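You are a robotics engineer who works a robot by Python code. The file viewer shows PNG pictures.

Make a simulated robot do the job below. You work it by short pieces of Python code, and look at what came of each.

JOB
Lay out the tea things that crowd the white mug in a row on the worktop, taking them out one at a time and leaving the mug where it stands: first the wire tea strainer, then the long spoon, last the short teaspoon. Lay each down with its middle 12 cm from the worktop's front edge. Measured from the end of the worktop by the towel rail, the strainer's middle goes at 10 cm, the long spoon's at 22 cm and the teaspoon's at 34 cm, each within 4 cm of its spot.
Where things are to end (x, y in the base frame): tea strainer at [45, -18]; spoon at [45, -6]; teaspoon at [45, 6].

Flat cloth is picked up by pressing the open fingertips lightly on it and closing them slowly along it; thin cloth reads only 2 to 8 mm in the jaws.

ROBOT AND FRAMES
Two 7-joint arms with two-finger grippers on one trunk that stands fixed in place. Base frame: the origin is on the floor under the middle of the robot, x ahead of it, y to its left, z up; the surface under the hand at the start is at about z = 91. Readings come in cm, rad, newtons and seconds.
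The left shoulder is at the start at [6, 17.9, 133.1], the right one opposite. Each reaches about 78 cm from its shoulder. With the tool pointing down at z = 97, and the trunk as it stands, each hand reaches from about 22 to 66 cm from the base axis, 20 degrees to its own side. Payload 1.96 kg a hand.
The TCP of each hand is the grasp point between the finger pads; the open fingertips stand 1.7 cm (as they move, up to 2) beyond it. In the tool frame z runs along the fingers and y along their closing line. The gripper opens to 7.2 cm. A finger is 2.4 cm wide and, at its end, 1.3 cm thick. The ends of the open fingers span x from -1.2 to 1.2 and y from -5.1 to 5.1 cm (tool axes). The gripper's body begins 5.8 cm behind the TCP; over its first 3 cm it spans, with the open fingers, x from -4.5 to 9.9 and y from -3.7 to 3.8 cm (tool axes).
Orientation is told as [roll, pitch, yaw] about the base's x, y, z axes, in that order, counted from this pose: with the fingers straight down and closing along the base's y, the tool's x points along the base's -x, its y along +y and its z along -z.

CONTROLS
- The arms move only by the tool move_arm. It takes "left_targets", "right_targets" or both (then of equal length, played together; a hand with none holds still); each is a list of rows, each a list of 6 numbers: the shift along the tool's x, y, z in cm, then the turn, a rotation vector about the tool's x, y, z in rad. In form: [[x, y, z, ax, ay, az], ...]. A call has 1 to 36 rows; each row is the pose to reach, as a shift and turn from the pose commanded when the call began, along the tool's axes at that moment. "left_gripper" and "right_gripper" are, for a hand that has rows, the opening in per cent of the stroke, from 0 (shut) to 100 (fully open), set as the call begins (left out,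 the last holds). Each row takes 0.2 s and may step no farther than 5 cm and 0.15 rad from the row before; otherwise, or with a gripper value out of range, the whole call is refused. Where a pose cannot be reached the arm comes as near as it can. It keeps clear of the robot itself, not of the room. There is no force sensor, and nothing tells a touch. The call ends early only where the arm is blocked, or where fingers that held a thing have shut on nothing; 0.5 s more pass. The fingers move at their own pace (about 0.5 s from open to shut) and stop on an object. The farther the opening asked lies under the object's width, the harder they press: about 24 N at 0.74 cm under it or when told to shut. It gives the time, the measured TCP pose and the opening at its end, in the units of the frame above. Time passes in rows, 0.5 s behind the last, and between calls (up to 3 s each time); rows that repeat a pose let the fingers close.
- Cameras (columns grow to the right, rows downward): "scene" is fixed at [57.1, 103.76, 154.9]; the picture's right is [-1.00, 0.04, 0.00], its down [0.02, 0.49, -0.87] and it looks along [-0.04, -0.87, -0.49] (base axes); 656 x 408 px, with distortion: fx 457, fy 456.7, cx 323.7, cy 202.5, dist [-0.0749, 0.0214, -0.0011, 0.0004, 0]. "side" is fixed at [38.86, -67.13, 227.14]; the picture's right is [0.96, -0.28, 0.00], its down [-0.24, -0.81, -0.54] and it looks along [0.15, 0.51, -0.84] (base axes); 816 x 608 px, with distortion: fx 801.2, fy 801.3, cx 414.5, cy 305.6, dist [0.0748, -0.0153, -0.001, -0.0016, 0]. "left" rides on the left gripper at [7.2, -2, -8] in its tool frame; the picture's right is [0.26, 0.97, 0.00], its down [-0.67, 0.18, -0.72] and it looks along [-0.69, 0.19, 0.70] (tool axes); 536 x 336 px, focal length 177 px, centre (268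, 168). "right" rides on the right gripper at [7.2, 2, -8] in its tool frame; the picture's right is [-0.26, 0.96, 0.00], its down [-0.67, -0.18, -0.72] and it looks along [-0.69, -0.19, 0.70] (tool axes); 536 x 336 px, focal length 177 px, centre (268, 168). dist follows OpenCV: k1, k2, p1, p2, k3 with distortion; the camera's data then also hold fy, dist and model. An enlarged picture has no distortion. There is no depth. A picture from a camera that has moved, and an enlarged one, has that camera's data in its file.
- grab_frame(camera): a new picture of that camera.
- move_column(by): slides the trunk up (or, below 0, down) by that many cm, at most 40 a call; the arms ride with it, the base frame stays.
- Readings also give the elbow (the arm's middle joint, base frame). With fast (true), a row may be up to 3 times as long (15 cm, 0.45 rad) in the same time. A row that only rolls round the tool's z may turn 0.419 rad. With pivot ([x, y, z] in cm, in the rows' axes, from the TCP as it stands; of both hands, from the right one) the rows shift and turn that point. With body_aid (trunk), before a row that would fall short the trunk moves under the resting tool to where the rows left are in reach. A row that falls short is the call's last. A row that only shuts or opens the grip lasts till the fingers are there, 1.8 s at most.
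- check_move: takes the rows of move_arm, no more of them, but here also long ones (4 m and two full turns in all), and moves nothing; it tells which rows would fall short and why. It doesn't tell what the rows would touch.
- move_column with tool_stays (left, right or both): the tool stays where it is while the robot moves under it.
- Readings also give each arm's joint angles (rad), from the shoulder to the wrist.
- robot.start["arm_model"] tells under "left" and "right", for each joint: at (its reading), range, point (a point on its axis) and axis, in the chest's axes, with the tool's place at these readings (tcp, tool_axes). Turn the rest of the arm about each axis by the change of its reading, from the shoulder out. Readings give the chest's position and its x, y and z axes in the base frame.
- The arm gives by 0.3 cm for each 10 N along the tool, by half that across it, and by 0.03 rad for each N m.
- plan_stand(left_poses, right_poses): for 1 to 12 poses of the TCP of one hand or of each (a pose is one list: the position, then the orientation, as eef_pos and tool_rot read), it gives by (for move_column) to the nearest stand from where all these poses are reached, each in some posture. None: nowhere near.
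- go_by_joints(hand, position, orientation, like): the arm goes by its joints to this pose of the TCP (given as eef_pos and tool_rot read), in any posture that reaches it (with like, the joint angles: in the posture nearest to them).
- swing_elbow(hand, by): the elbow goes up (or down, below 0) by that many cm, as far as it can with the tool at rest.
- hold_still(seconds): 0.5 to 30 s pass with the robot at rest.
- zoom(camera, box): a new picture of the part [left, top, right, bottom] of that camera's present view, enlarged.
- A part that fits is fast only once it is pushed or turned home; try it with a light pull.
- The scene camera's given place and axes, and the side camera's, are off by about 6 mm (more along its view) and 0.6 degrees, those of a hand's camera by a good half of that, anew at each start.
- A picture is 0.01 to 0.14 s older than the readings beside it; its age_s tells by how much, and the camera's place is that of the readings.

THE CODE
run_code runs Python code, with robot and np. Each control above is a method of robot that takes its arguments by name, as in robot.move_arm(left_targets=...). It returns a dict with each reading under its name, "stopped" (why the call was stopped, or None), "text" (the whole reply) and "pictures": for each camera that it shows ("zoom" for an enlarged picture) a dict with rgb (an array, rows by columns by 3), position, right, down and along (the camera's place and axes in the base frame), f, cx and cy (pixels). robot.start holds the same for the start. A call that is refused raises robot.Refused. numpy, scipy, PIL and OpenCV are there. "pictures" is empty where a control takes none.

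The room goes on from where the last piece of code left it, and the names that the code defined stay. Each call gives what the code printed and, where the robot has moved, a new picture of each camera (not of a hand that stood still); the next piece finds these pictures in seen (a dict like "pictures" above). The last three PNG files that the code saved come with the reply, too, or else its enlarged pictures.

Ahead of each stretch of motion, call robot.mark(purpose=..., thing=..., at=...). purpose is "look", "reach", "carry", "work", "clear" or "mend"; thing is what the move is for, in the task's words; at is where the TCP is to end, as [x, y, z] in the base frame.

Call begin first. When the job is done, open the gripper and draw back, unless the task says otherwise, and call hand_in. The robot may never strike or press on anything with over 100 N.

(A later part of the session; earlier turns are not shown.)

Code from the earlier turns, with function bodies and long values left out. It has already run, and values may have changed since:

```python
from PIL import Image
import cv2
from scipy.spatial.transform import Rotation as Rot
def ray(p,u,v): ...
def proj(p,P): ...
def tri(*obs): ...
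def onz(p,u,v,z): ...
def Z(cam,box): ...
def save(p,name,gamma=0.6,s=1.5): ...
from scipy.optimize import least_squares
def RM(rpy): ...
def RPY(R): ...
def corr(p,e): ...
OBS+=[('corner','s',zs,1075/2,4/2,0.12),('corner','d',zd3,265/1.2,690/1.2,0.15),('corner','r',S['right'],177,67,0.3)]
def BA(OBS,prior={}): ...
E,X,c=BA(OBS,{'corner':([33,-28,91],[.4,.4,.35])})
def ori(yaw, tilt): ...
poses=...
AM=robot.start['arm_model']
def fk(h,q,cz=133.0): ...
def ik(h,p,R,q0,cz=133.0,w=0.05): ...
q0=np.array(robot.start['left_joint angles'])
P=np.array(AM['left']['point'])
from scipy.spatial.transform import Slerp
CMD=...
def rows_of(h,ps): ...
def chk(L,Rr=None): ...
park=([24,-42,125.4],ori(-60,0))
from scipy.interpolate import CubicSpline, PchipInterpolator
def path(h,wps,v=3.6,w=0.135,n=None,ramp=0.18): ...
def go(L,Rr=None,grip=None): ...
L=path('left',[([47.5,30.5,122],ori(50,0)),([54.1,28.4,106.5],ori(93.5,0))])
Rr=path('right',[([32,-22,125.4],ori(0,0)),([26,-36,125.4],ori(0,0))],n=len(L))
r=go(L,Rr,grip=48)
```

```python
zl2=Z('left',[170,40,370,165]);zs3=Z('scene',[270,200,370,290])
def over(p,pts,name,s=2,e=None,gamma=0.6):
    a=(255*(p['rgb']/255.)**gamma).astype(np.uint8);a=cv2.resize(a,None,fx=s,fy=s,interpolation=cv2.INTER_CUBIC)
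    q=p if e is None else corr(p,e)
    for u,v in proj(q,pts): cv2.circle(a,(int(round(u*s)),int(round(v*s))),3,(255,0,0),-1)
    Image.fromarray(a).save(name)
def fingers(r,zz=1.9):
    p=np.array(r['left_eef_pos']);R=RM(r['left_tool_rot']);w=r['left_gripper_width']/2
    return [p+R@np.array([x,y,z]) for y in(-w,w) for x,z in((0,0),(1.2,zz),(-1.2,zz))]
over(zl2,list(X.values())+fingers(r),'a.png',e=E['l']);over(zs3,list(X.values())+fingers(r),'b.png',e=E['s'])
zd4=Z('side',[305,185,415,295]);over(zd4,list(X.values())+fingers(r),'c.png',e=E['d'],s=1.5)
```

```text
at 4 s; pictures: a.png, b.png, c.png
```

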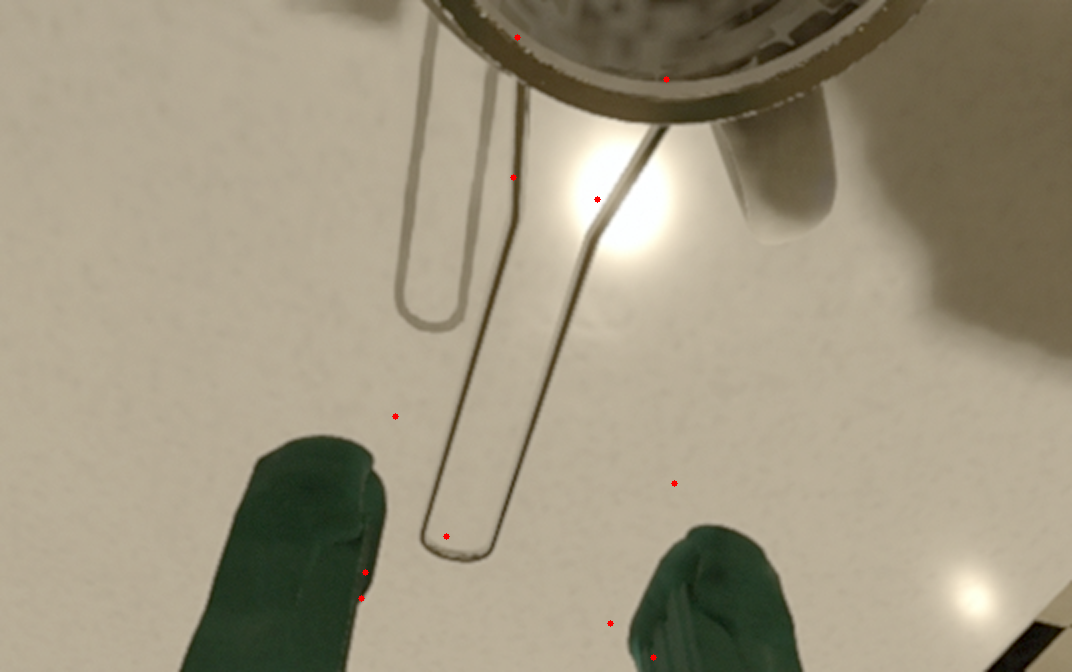

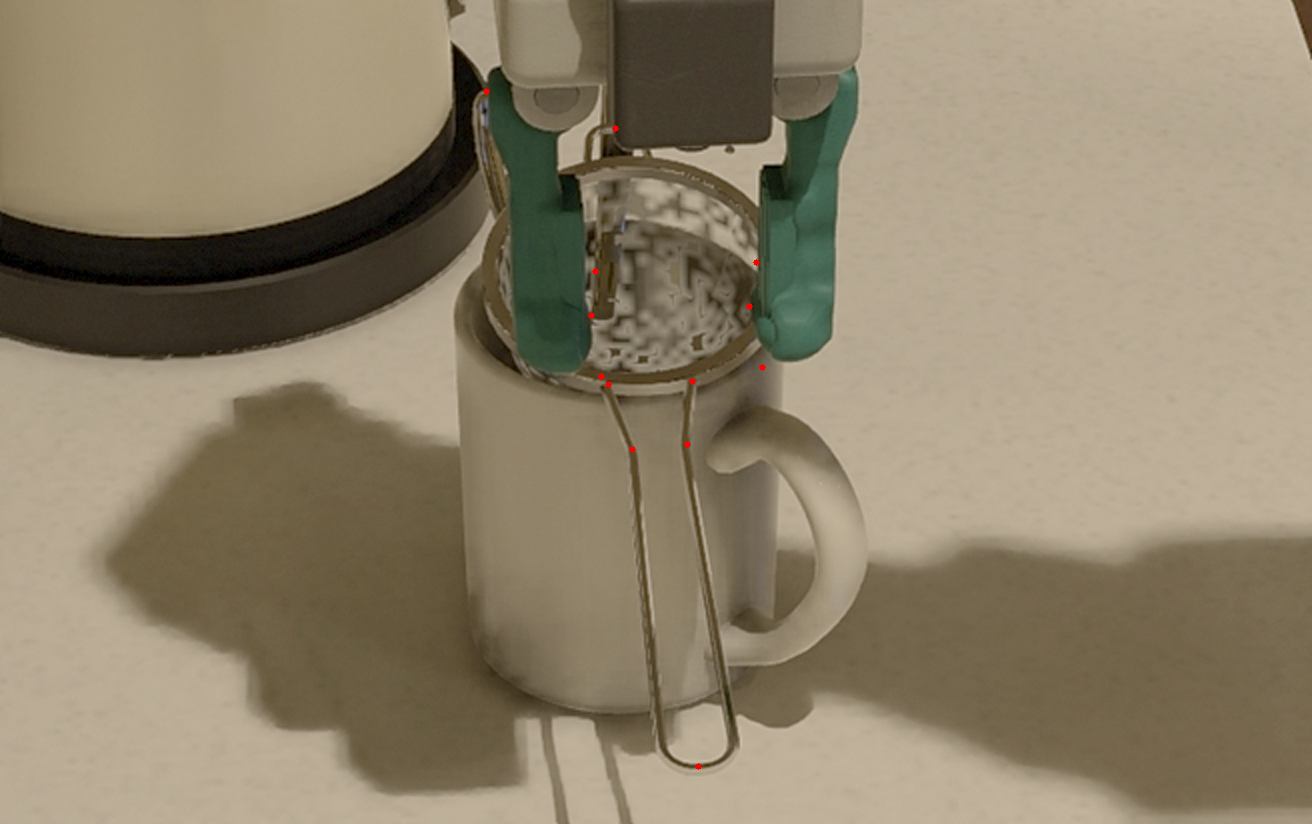

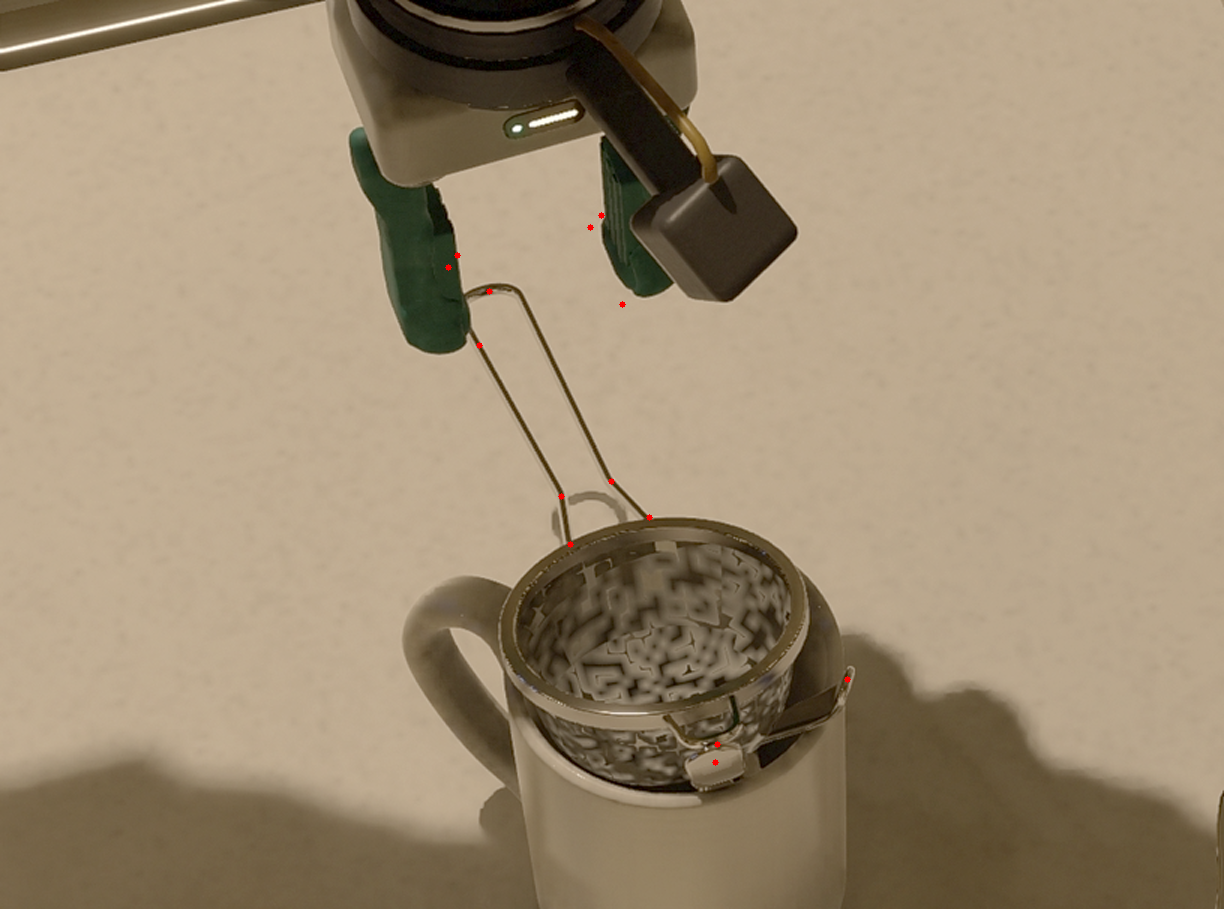

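```python
OBS+=[('tip','l',zl2,457/2,557/2,0.08),('kinkA','l',zl2,592/2,237/2,0.08),('kinkB','l',zl2,516/2,218/2,0.08)]
E,X,c=BA(OBS,{'corner':([33,-28,91],[.4,.4,.35])});print(c);print({k:v.round(3) for k,v in E.items()});print(X)
over(zl2,list(X.values())+fingers(r),'a.png',e=E['l']);over(zs3,list(X.values())+fingers(r),'b.png',e=E['s'])
print('mug handle',tri((corr(zs3,E['s']),850/2,540/2),(corr(zd4,E['d']),425/1.5,655/1.5)))
```

```text
16.1564116871884
{'s': array([ 0.328, -0.206,  0.484,  0.004,  0.001, -0.003]), 'd': array([-0.011, -0.114,  0.026, -0.007, -0.   ,  0.003]), 'l': array([ 0.277, -0.025, -0.298, -0.002,  0.003,  0.002]), 'r': array([-0.113, -0.085,  0.166,  0.001,  0.001, -0.   ])}
{'corner': array([ 32.66, -27.71,  91.02]), 'junA': array([ 53.23,  23.83, 100.94]), 'junB': array([ 55.18,  24.  , 101.01]), 'kinkA': array([ 53.47,  25.64, 100.41]), 'kinkB': array([ 54.67,  25.74, 100.39]), 'spoon': array([ 53.96,  11.91, 108.45]), 'tab': array([ 54.8 ,  15.96, 103.07]), 'tea': array([ 57.93,  16.04, 104.24]), 'tip': array([53.47, 33.93, 97.97])}
mug handle (array([49.56, 24.55, 96.85]), [0.0, 0.0])
at 4 s; pictures: a.png, b.png
```

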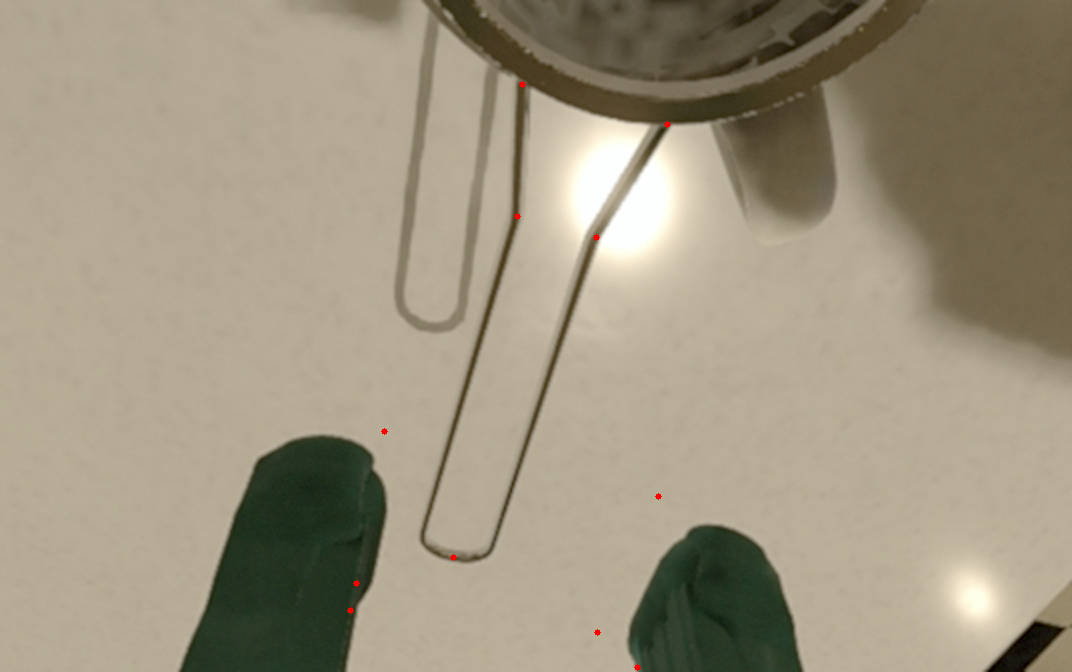

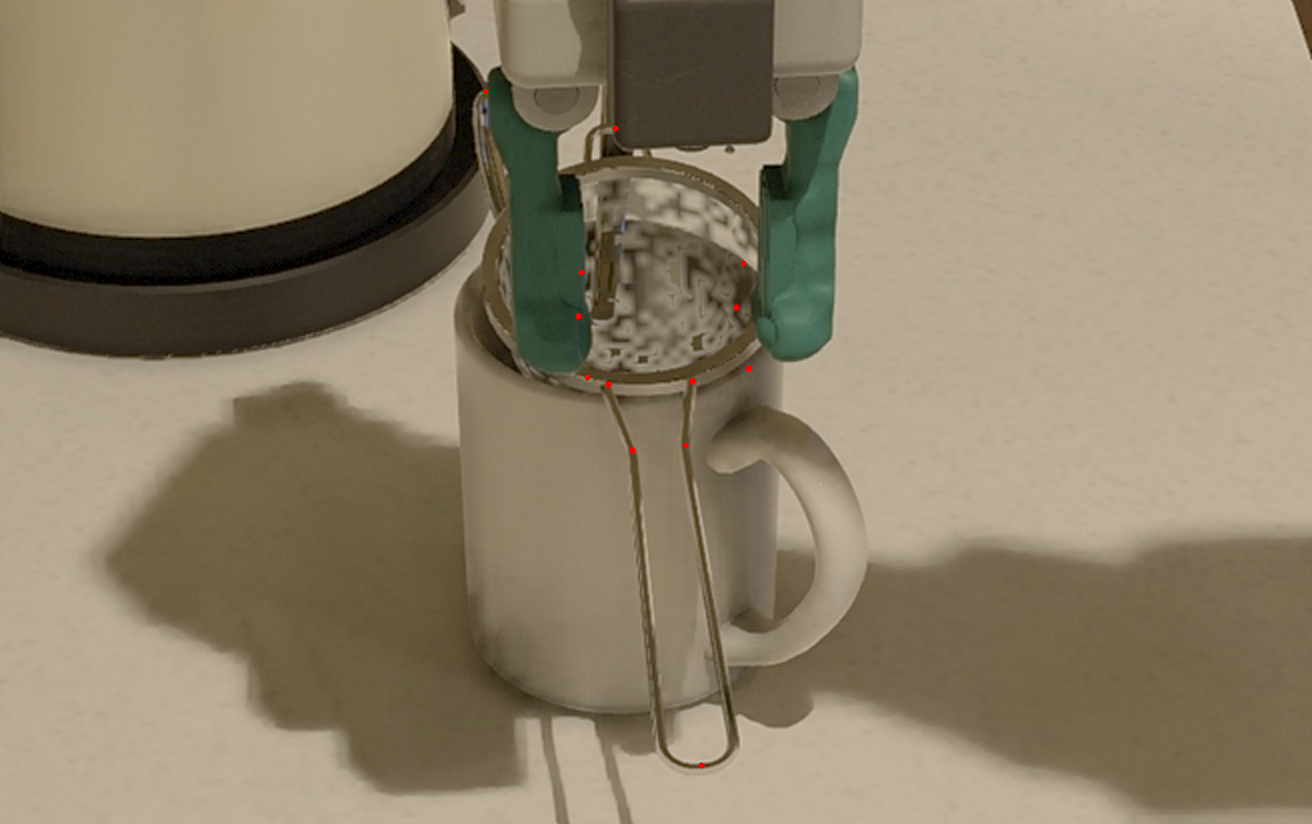

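```python
def sync(r): CMD['left']=(np.array(r['left_eef_pos'],float),CMD['left'][1])
sync(r)
robot.mark(purpose='reach',thing='tea strainer',at=[54.15,27.7,100.25])
r=go(path('left',[([54.15,27.7,100.25],ori(94,0))],v=2.0))
if r['stopped'] is None:
    r=go([CMD['left']],grip=0)
zl3=Z('left',[150,0,390,230]);zs4=Z('scene',[270,200,370,290]);zd5=Z('side',[305,195,415,305])
over(zl3,list(X.values())+fingers(r),'a.png',e=E['l']);over(zs4,list(X.values())+fingers(r),'b.png',e=E['s']);over(zd5,list(X.values())+fingers(r),'c.png',e=E['d'],s=1.5)
```

```text
stopped None | cmd [ 54.15  27.7  100.25] [0.    0.    1.641]
t: 5.5
left_eef_pos: [54.12, 27.72, 100.14]
left_tool_rot: [0.001, -0.002, 1.641]
left_gripper_width: 3.47
left_joint angles: [0.817, 1.515, 1.049, 1.285, 1.789, -1.091, -1.101]
left_elbow: [26.51, 35.2, 133.03]
right_eef_pos: [25.83, -36.13, 125.48]
right_tool_rot: [-0.002, 0.003, 0.001]
right_gripper_width: 7.2
right_joint angles: [0.108, -0.175, -0.607, 2.351, -0.124, 0.939, -0.635]
right_elbow: [4.22, -19.5, 160.45]
left joints allow a turn about the tool's z of: [1.92, -4.538]
trunk travel left (down, up): [-87.6, 11.4]
chest position: [0.33, 0.01, 133.02]
chest axes: [[1.0, 0.0, -0.0015], [0.0, 1.0, -0.0002], [0.0015, 0.0002, 1.0]]
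stopped None | cmd [ 54.15  27.7  100.25] [0.    0.    1.641]
t: 6.5
left_eef_pos: [54.08, 27.77, 100.09]
left_tool_rot: [0.001, -0.002, 1.642]
left_gripper_width: 1.31
left_joint angles: [0.819, 1.515, 1.049, 1.285, 1.789, -1.091, -1.101]
left_elbow: [26.6, 35.66, 132.86]
right_eef_pos: [25.84, -36.12, 125.48]
right_tool_rot: [-0.002, 0.003, 0.001]
right_gripper_width: 7.2
right_joint angles: [0.108, -0.175, -0.607, 2.349, -0.124, 0.939, -0.635]
right_elbow: [4.22, -19.5, 160.45]
left joints allow a turn about the tool's z of: [1.92, -4.538]
trunk travel left (down, up): [-87.6, 11.4]
chest position: [0.33, 0.01, 133.02]
chest axes: [[1.0, 0.0, -0.0015], [0.0, 1.0, -0.0002], [0.0015, 0.0002, 1.0]]
at 7 s; pictures: scene, left, side, a.png, b.png, c.png
```

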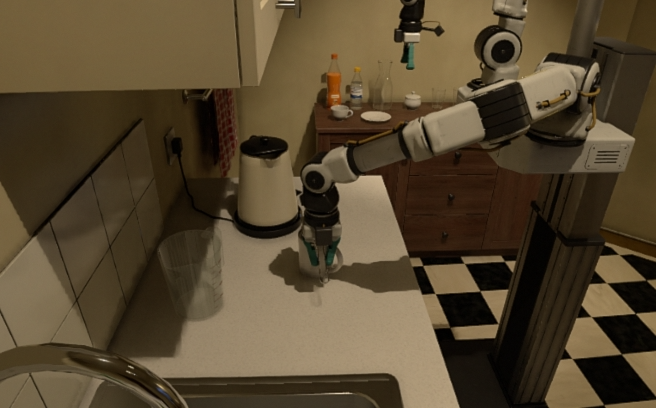

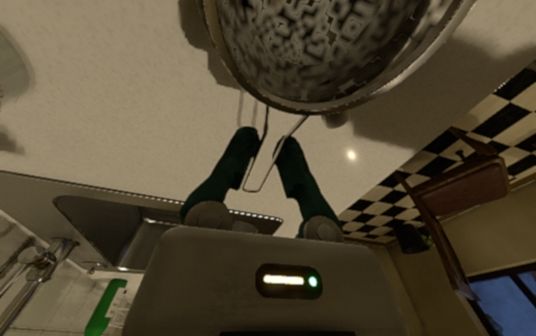

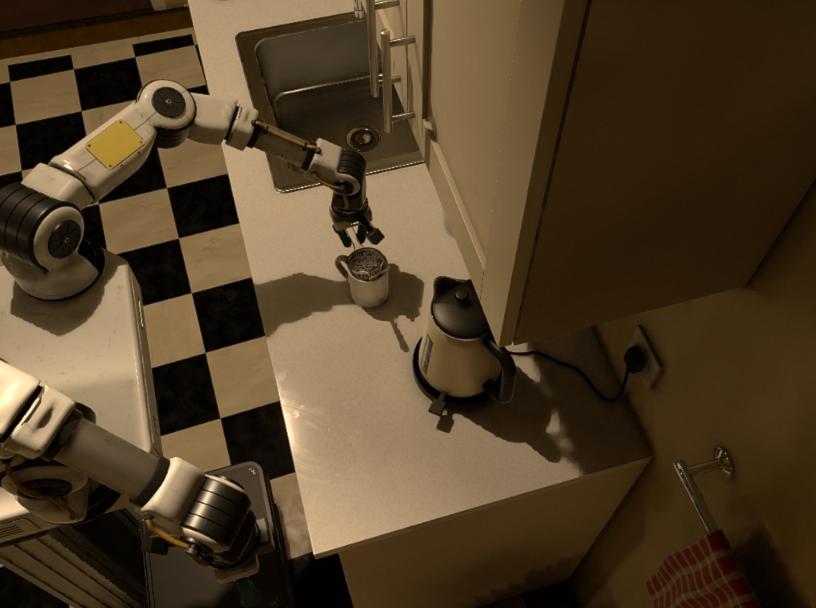

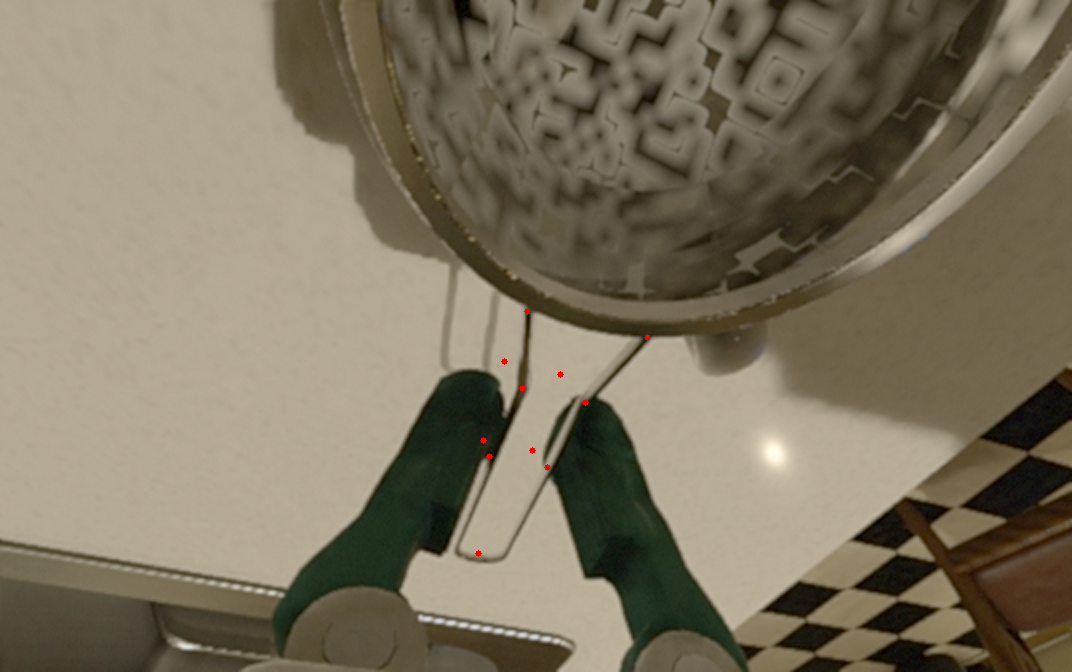

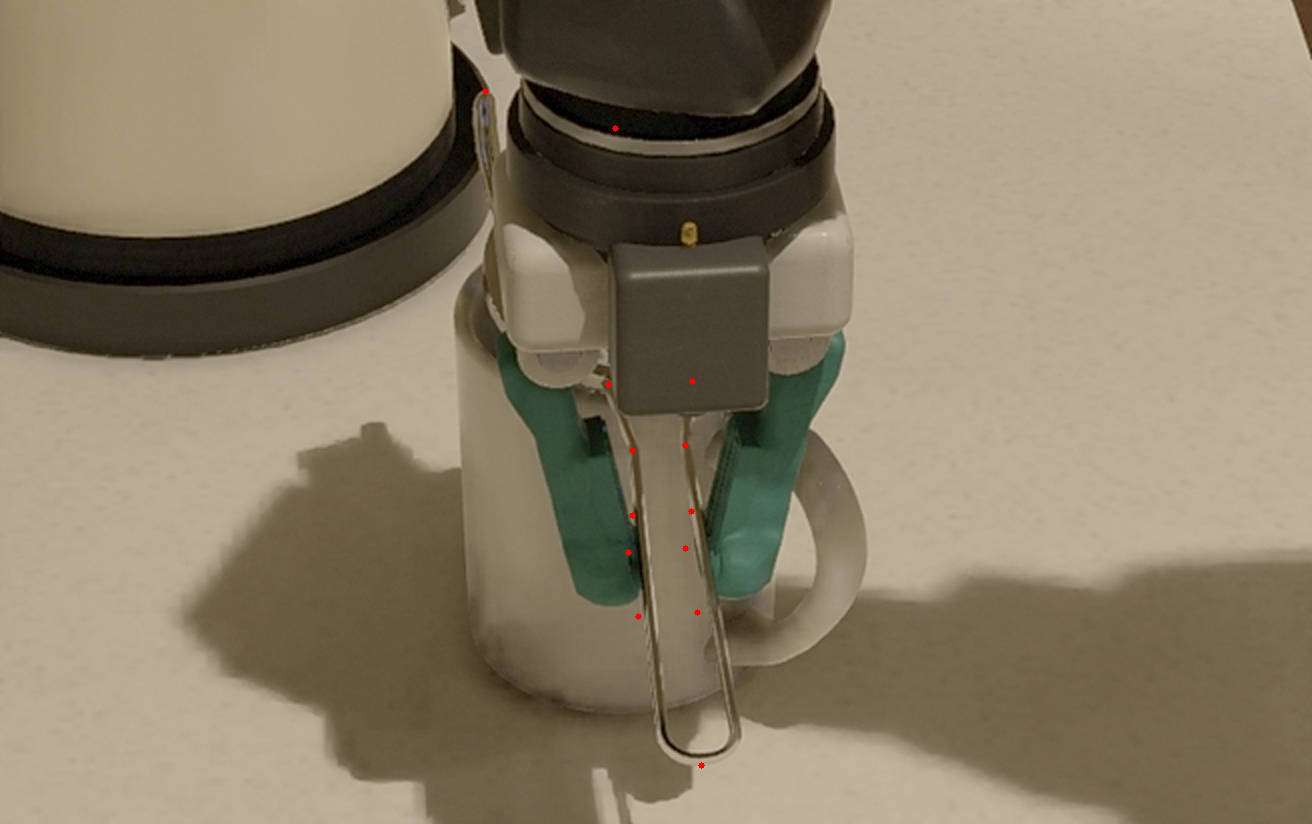

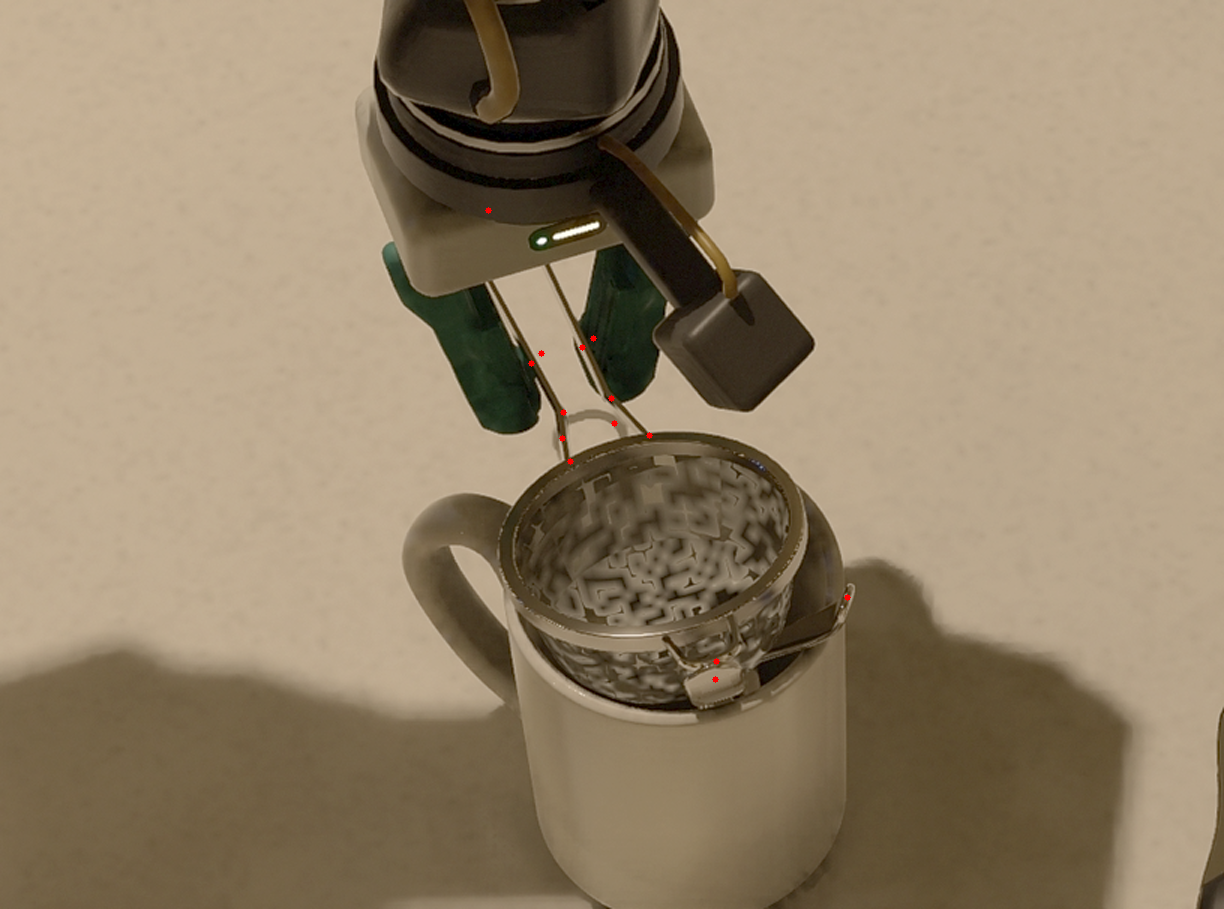

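```python
G0=np.array(r['left_eef_pos'])
robot.mark(purpose='carry',thing='tea strainer',at=[42,-18,93.3])
r=go(path('left',[([54.1,28.1,104],ori(94,0)),([53.6,28.3,107],ori(94,0))],v=1.5))
dG=np.array(r['left_eef_pos'])-G0
SP=[X[k]+dG for k in('junA','junB','kinkA','kinkB','tab','tip')]+[X['spoon'],X['tea']]
zl4=Z('left',[150,0,390,230]);zs5=Z('scene',[260,170,380,290]);zd6=Z('side',[295,180,415,300])
over(zl4,SP[:4]+SP[5:6],'a.png',e=E['l']);over(zs5,SP,'b.png',e=E['s']);over(zd6,SP,'c.png',e=E['d'],s=1.5)
```

```text
stopped None | cmd [ 53.6  28.3 107. ] [0.    0.    1.641]
t: 8.1
left_eef_pos: [53.57, 28.42, 106.99]
left_tool_rot: [0.001, -0.002, 1.641]
left_gripper_width: 1.31
left_joint angles: [0.899, 1.372, 1.127, 1.405, 1.857, -1.178, -1.094]
left_elbow: [25.07, 36.7, 137.05]
right_eef_pos: [25.83, -36.12, 125.48]
right_tool_rot: [-0.002, 0.003, 0.001]
right_gripper_width: 7.2
right_joint angles: [0.108, -0.173, -0.607, 2.349, -0.124, 0.939, -0.635]
right_elbow: [4.22, -19.5, 160.45]
left joints allow a turn about the tool's z of: [1.92, -4.538]
trunk travel left (down, up): [-87.6, 11.4]
chest position: [0.31, 0.01, 133.02]
chest axes: [[1.0, 0.0, -0.0014], [0.0, 1.0, -0.0002], [0.0014, 0.0002, 1.0]]
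at 8 s; pictures: scene, left, side, a.png, b.png, c.png
```

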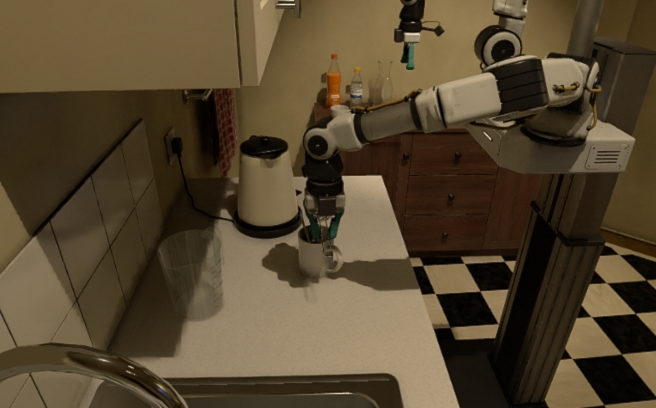

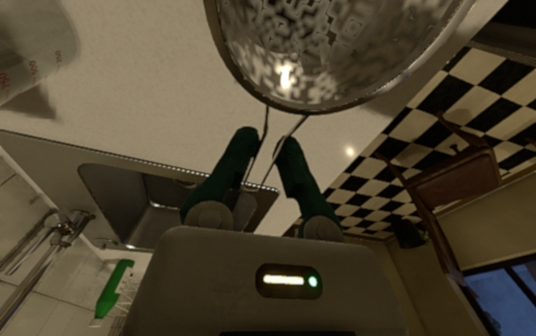

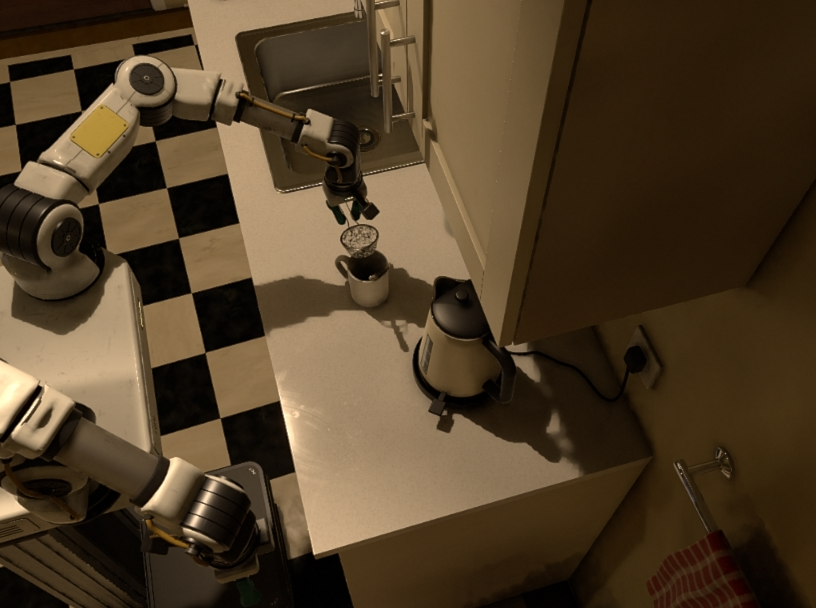

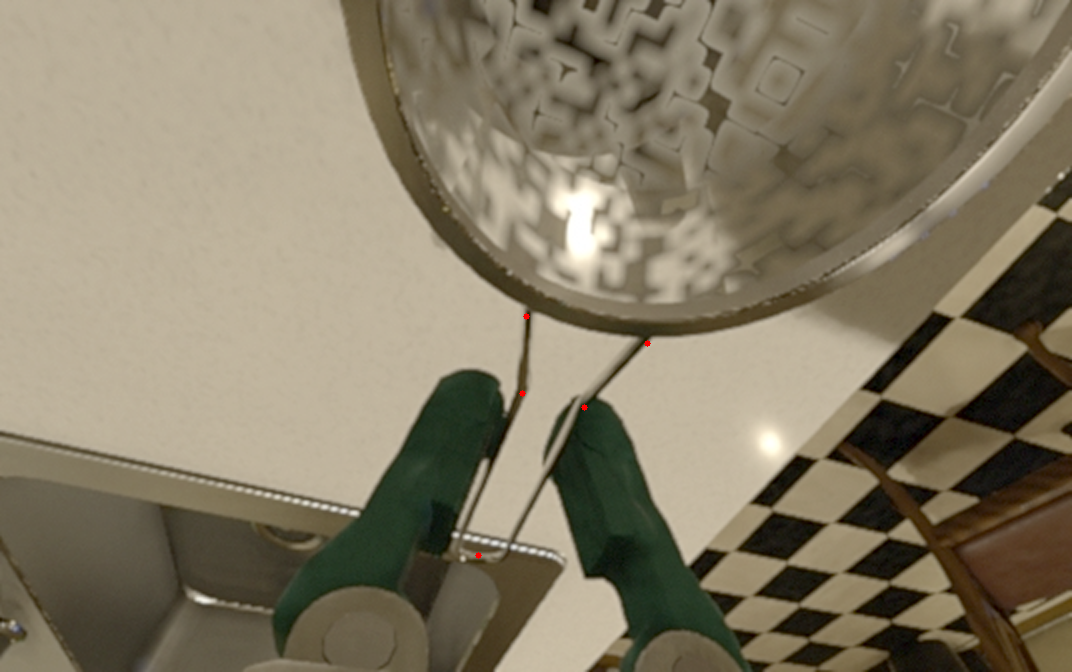

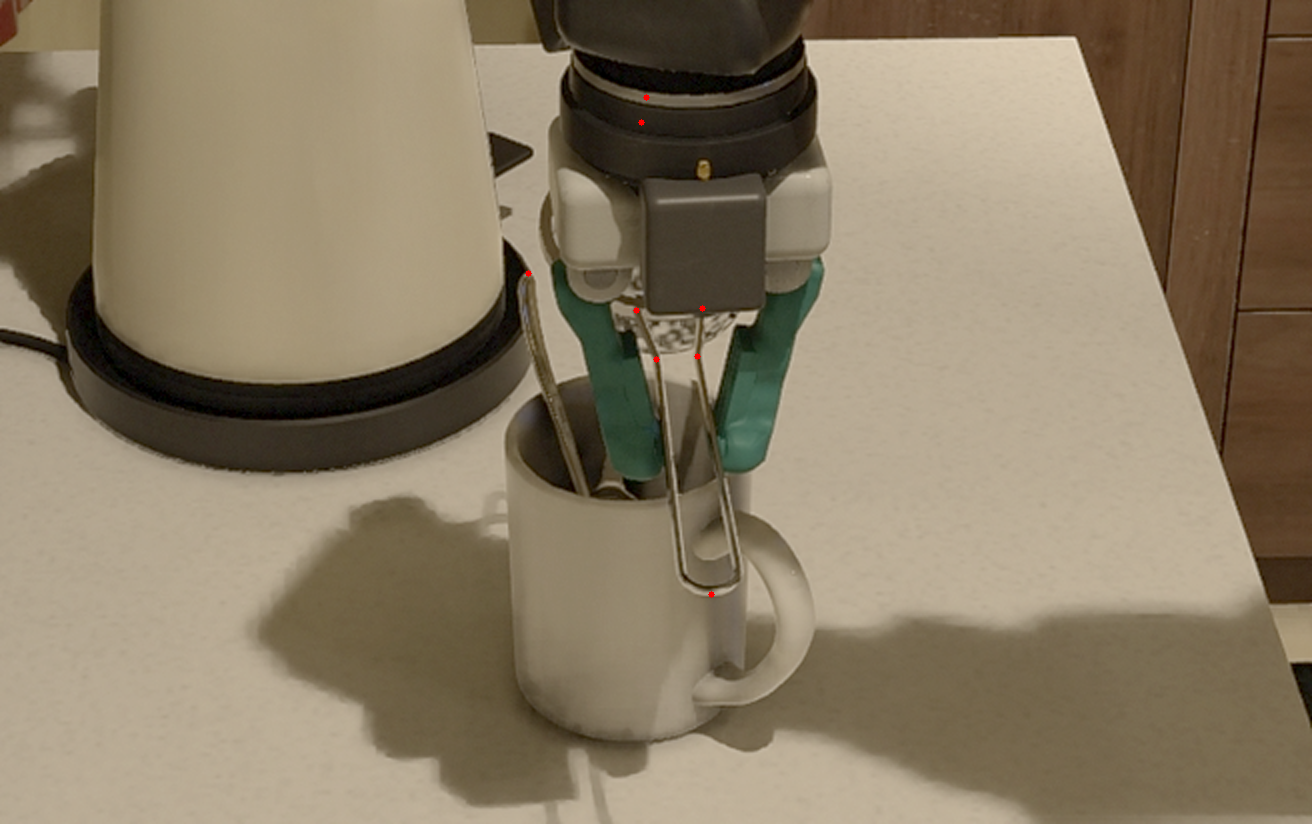

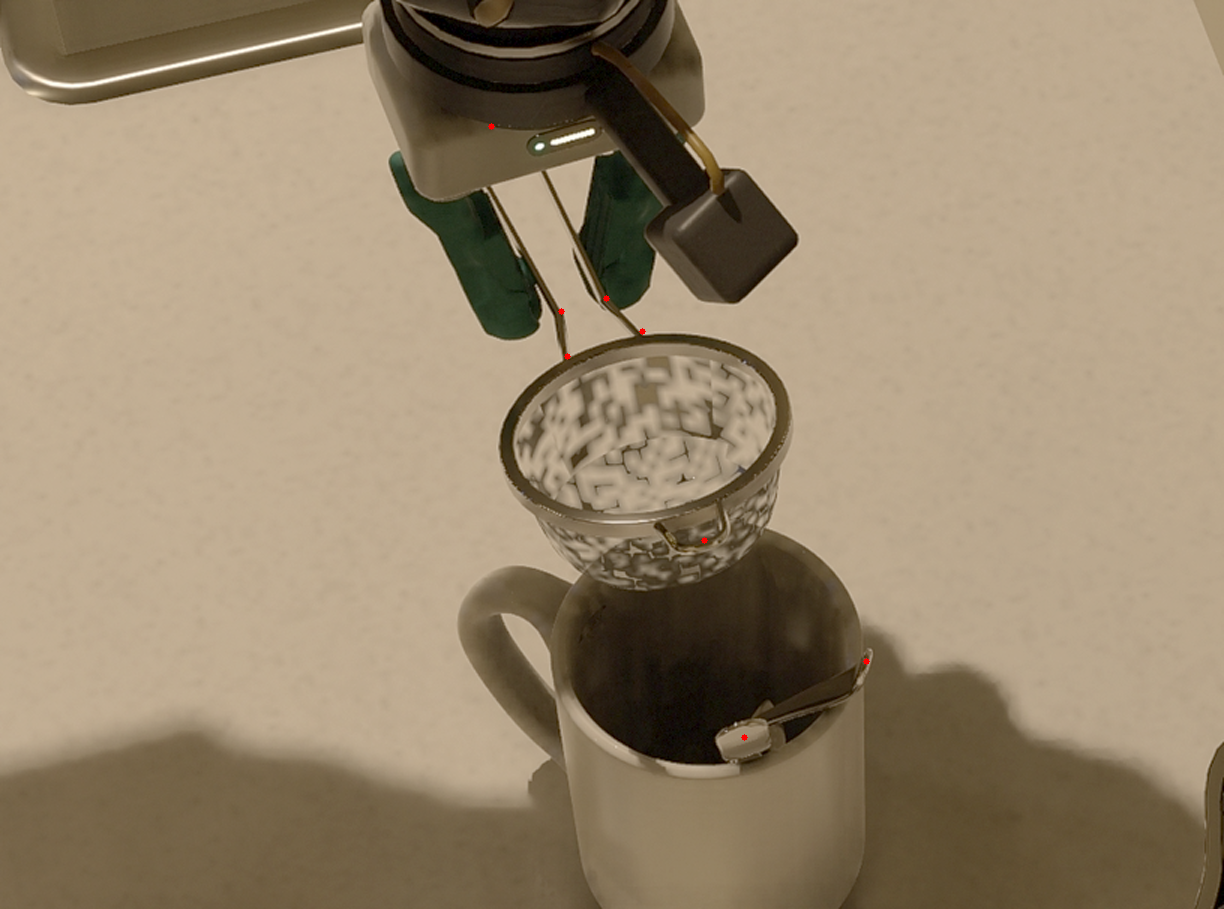

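```python
L=path('left',[([44.5,24,108.5],ori(102,0)),([41.8,8,106],ori(130,0)),([41.8,-13,100],ori(172,0)),([41.8,-18,95.3],ori(180,0))],v=3.4)
print(len(L));chk(L)
r=go(L)
zs6=Z('scene',[315,150,395,205]);zd7=Z('side',[290,440,430,545]);zr2=Z('right',[315,60,425,150])
Rg=ori(94,0);STR=[Rg.T@(X[k]-G0) for k in('junA','junB','kinkA','kinkB','tab','tip')]
def held(r,pts): return [np.array(r['left_eef_pos'])+RM(r['left_tool_rot'])@q for q in pts]
SP=held(r,STR);print(np.round(SP,2))
over(zs6,SP,'a.png',e=E['s']);over(zd7,SP,'b.png',e=E['d'],s=1.3);over(zr2,SP,'c.png',e=E['r'])
```

```text
21
every row is in reach
stopped None | cmd [ 41.8 -18.   95.3] [0.    0.    3.142]
t: 13.6
left_eef_pos: [41.97, -17.87, 95.23]
left_tool_rot: [-0.001, -0.002, 3.137]
left_gripper_width: 1.31
left_joint angles: [-0.274, 1.653, 1.021, 1.054, 1.787, -1.056, 1.288]
left_elbow: [31.08, 7.75, 128.99]
right_eef_pos: [25.8, -36.38, 125.45]
right_tool_rot: [0.0, 0.003, 0.001]
right_gripper_width: 7.2
right_joint angles: [0.108, -0.175, -0.607, 2.349, -0.124, 0.939, -0.635]
right_elbow: [3.73, -19.58, 160.36]
left joints allow a turn about the tool's z of: [4.189, -1.745]
trunk travel left (down, up): [-87.6, 11.4]
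chest position: [0.2, -0.21, 132.98]
chest axes: [[1.0, 0.0, -0.0014], [0.0, 1.0, 0.0013], [0.0014, -0.0013, 1.0]]
[[ 45.84 -19.01  96.07]
 [ 45.81 -17.05  96.14]
 [ 44.05 -18.64  95.55]
 [ 44.04 -17.43  95.53]
 [ 53.81 -18.03  98.19]
 [ 35.78 -18.02  93.12]]
at 14 s; pictures: scene, left, side, a.png, b.png, c.png
```

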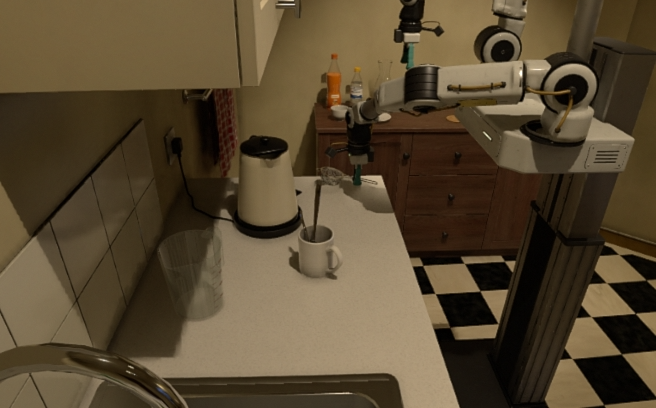

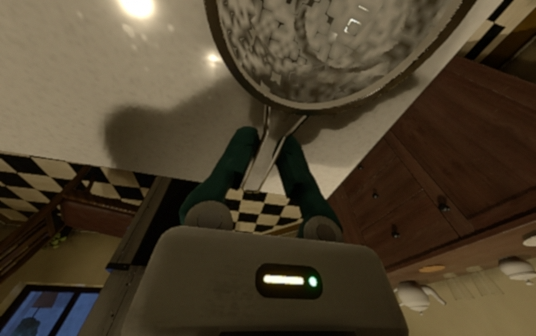

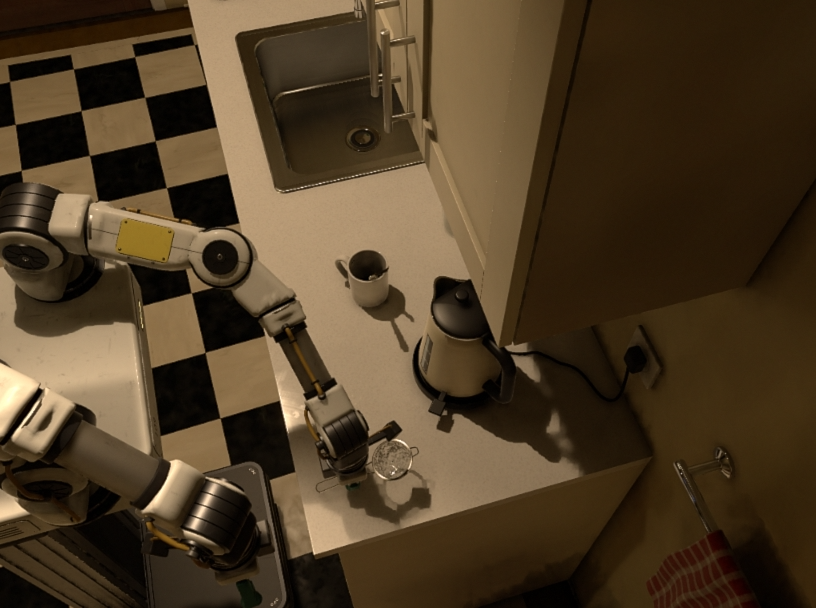

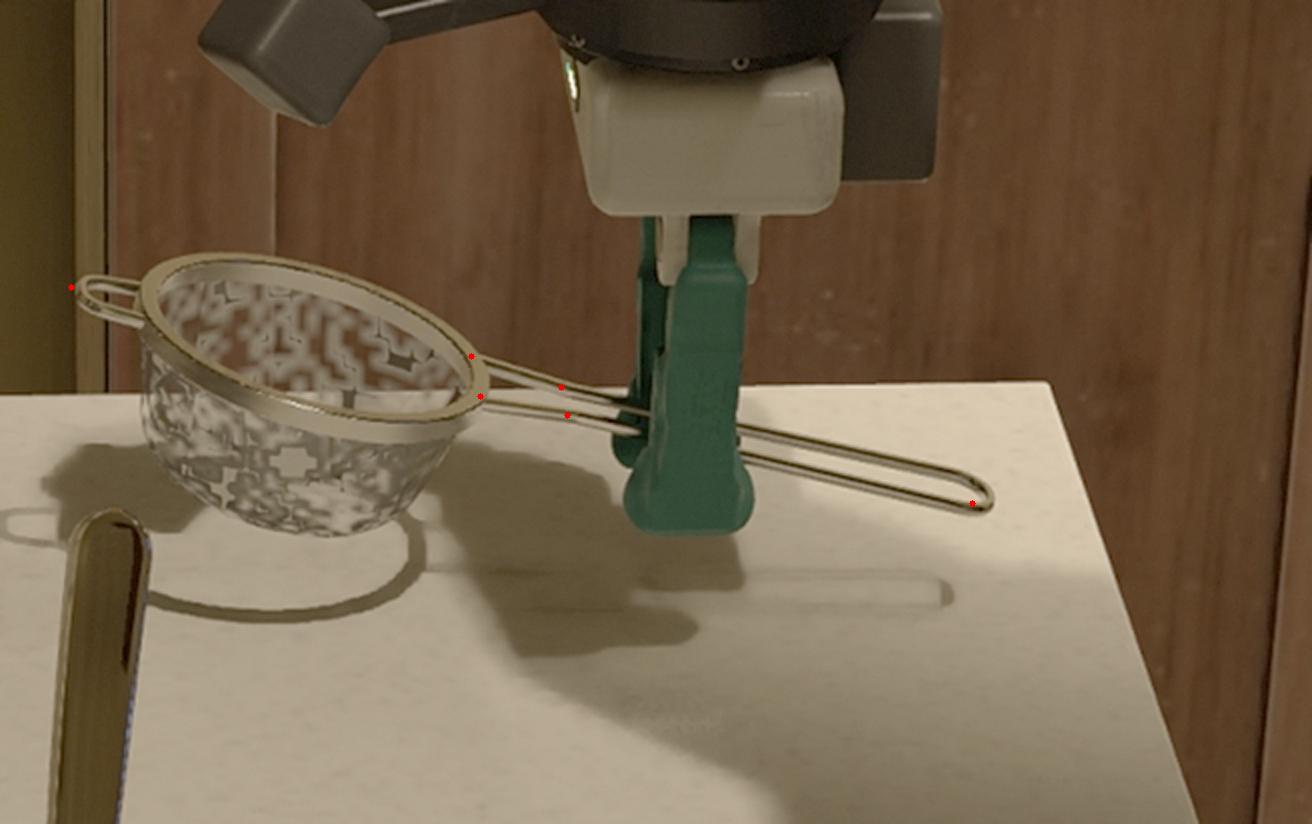

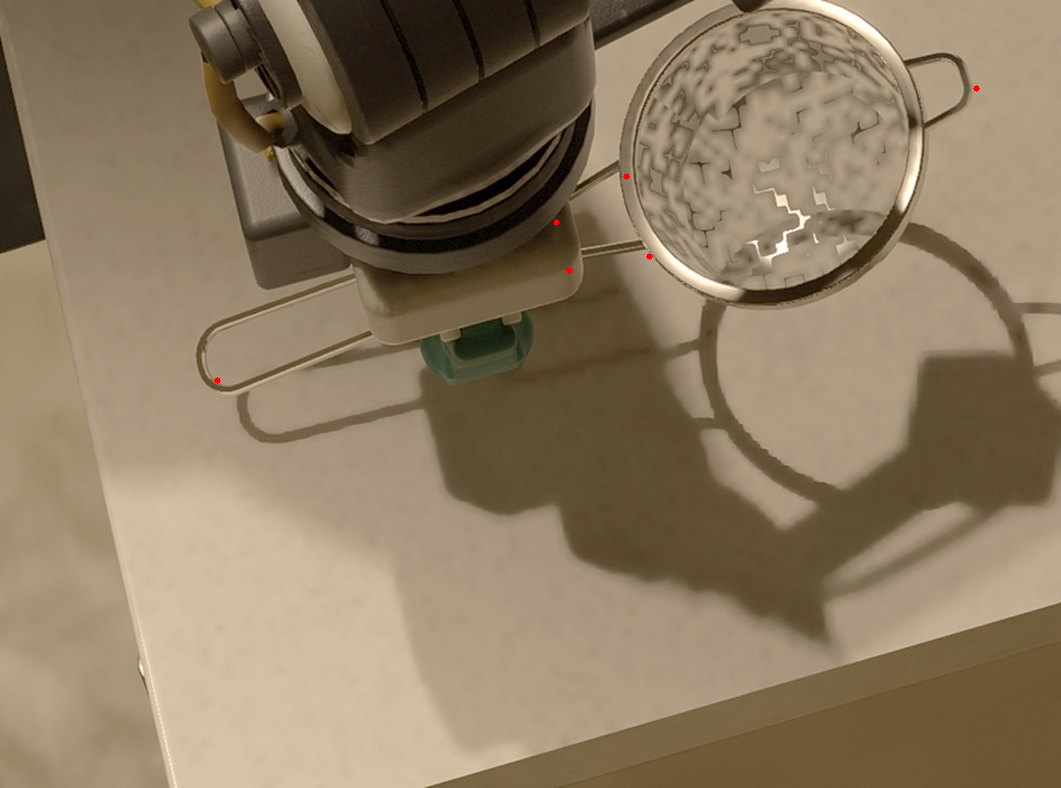

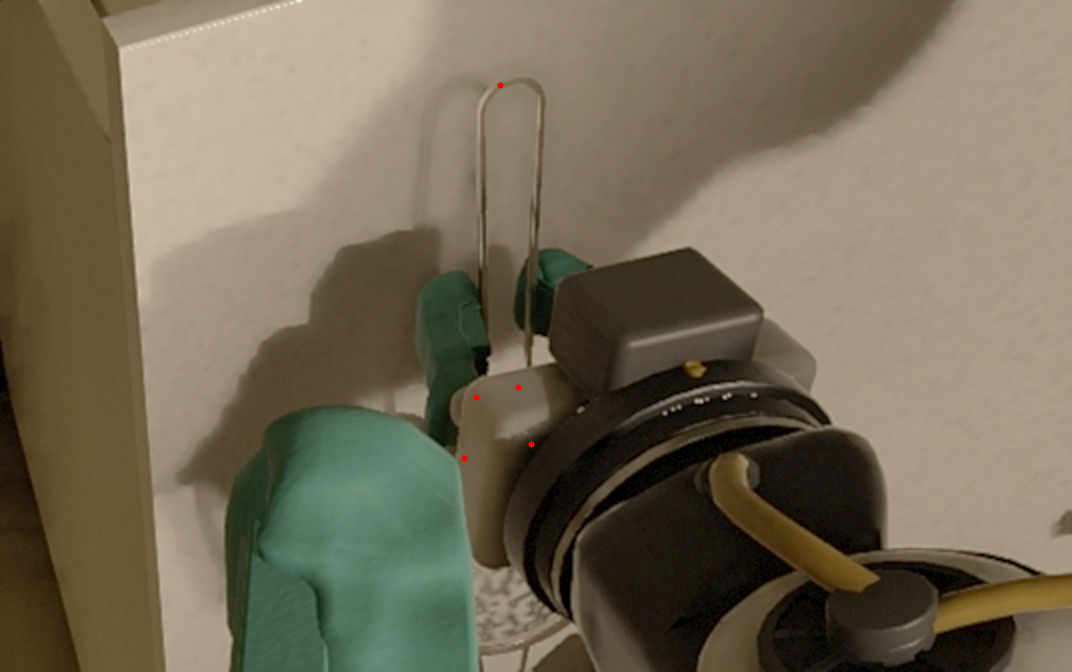

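```python
qs=corr(zs6,E['s']);qd=corr(zd7,E['d']);qr=corr(zr2,E['r'])
print('tip',tri((qs,986/2,491/2),(qd,200/1.3,363/1.3)),tri((qs,986/2,491/2),(qd,200/1.3,363/1.3),(qr,513/2,81/2)))
print('shadow',tri((qs,948/2,592/2),(qd,243/1.3,414/1.3)))
print('corner',tri((qs,1048/2,381/2),(qr,120/2,50/2)))
def ony(p,u,v,y):
    o,d=ray(p,u,v);return (o+d*(y-o[1])/d[1]).round(2)
print('finger',ony(qs,690/2,533/2,-16.5),'bowl',ony(qs,320/2,537/2,-16.5))
zs7=Z('scene',[280,175,360,250]);zd8=Z('side',[340,240,420,360]);zr3=Z('right',[456,75,536,165])
save(zs7,'a.png',s=2);save(zd8,'b.png',s=1.4);save(zr3,'c.png',s=2)
```

```text
tip (array([ 35.54, -17.68,  93.56]), [0.03, 0.03]) (array([ 35.55, -17.76,  93.54]), [0.01, 0.09, 0.09])
shadow (array([ 36.12, -18.21,  91.02]), [0.01, 0.01])
corner (array([ 32.71, -27.85,  91.07]), [0.11, 0.11])
finger [ 41.62 -16.5   93.34] bowl [ 48.95 -16.5   93.39]
at 14 s; pictures: a.png, b.png, c.png
```

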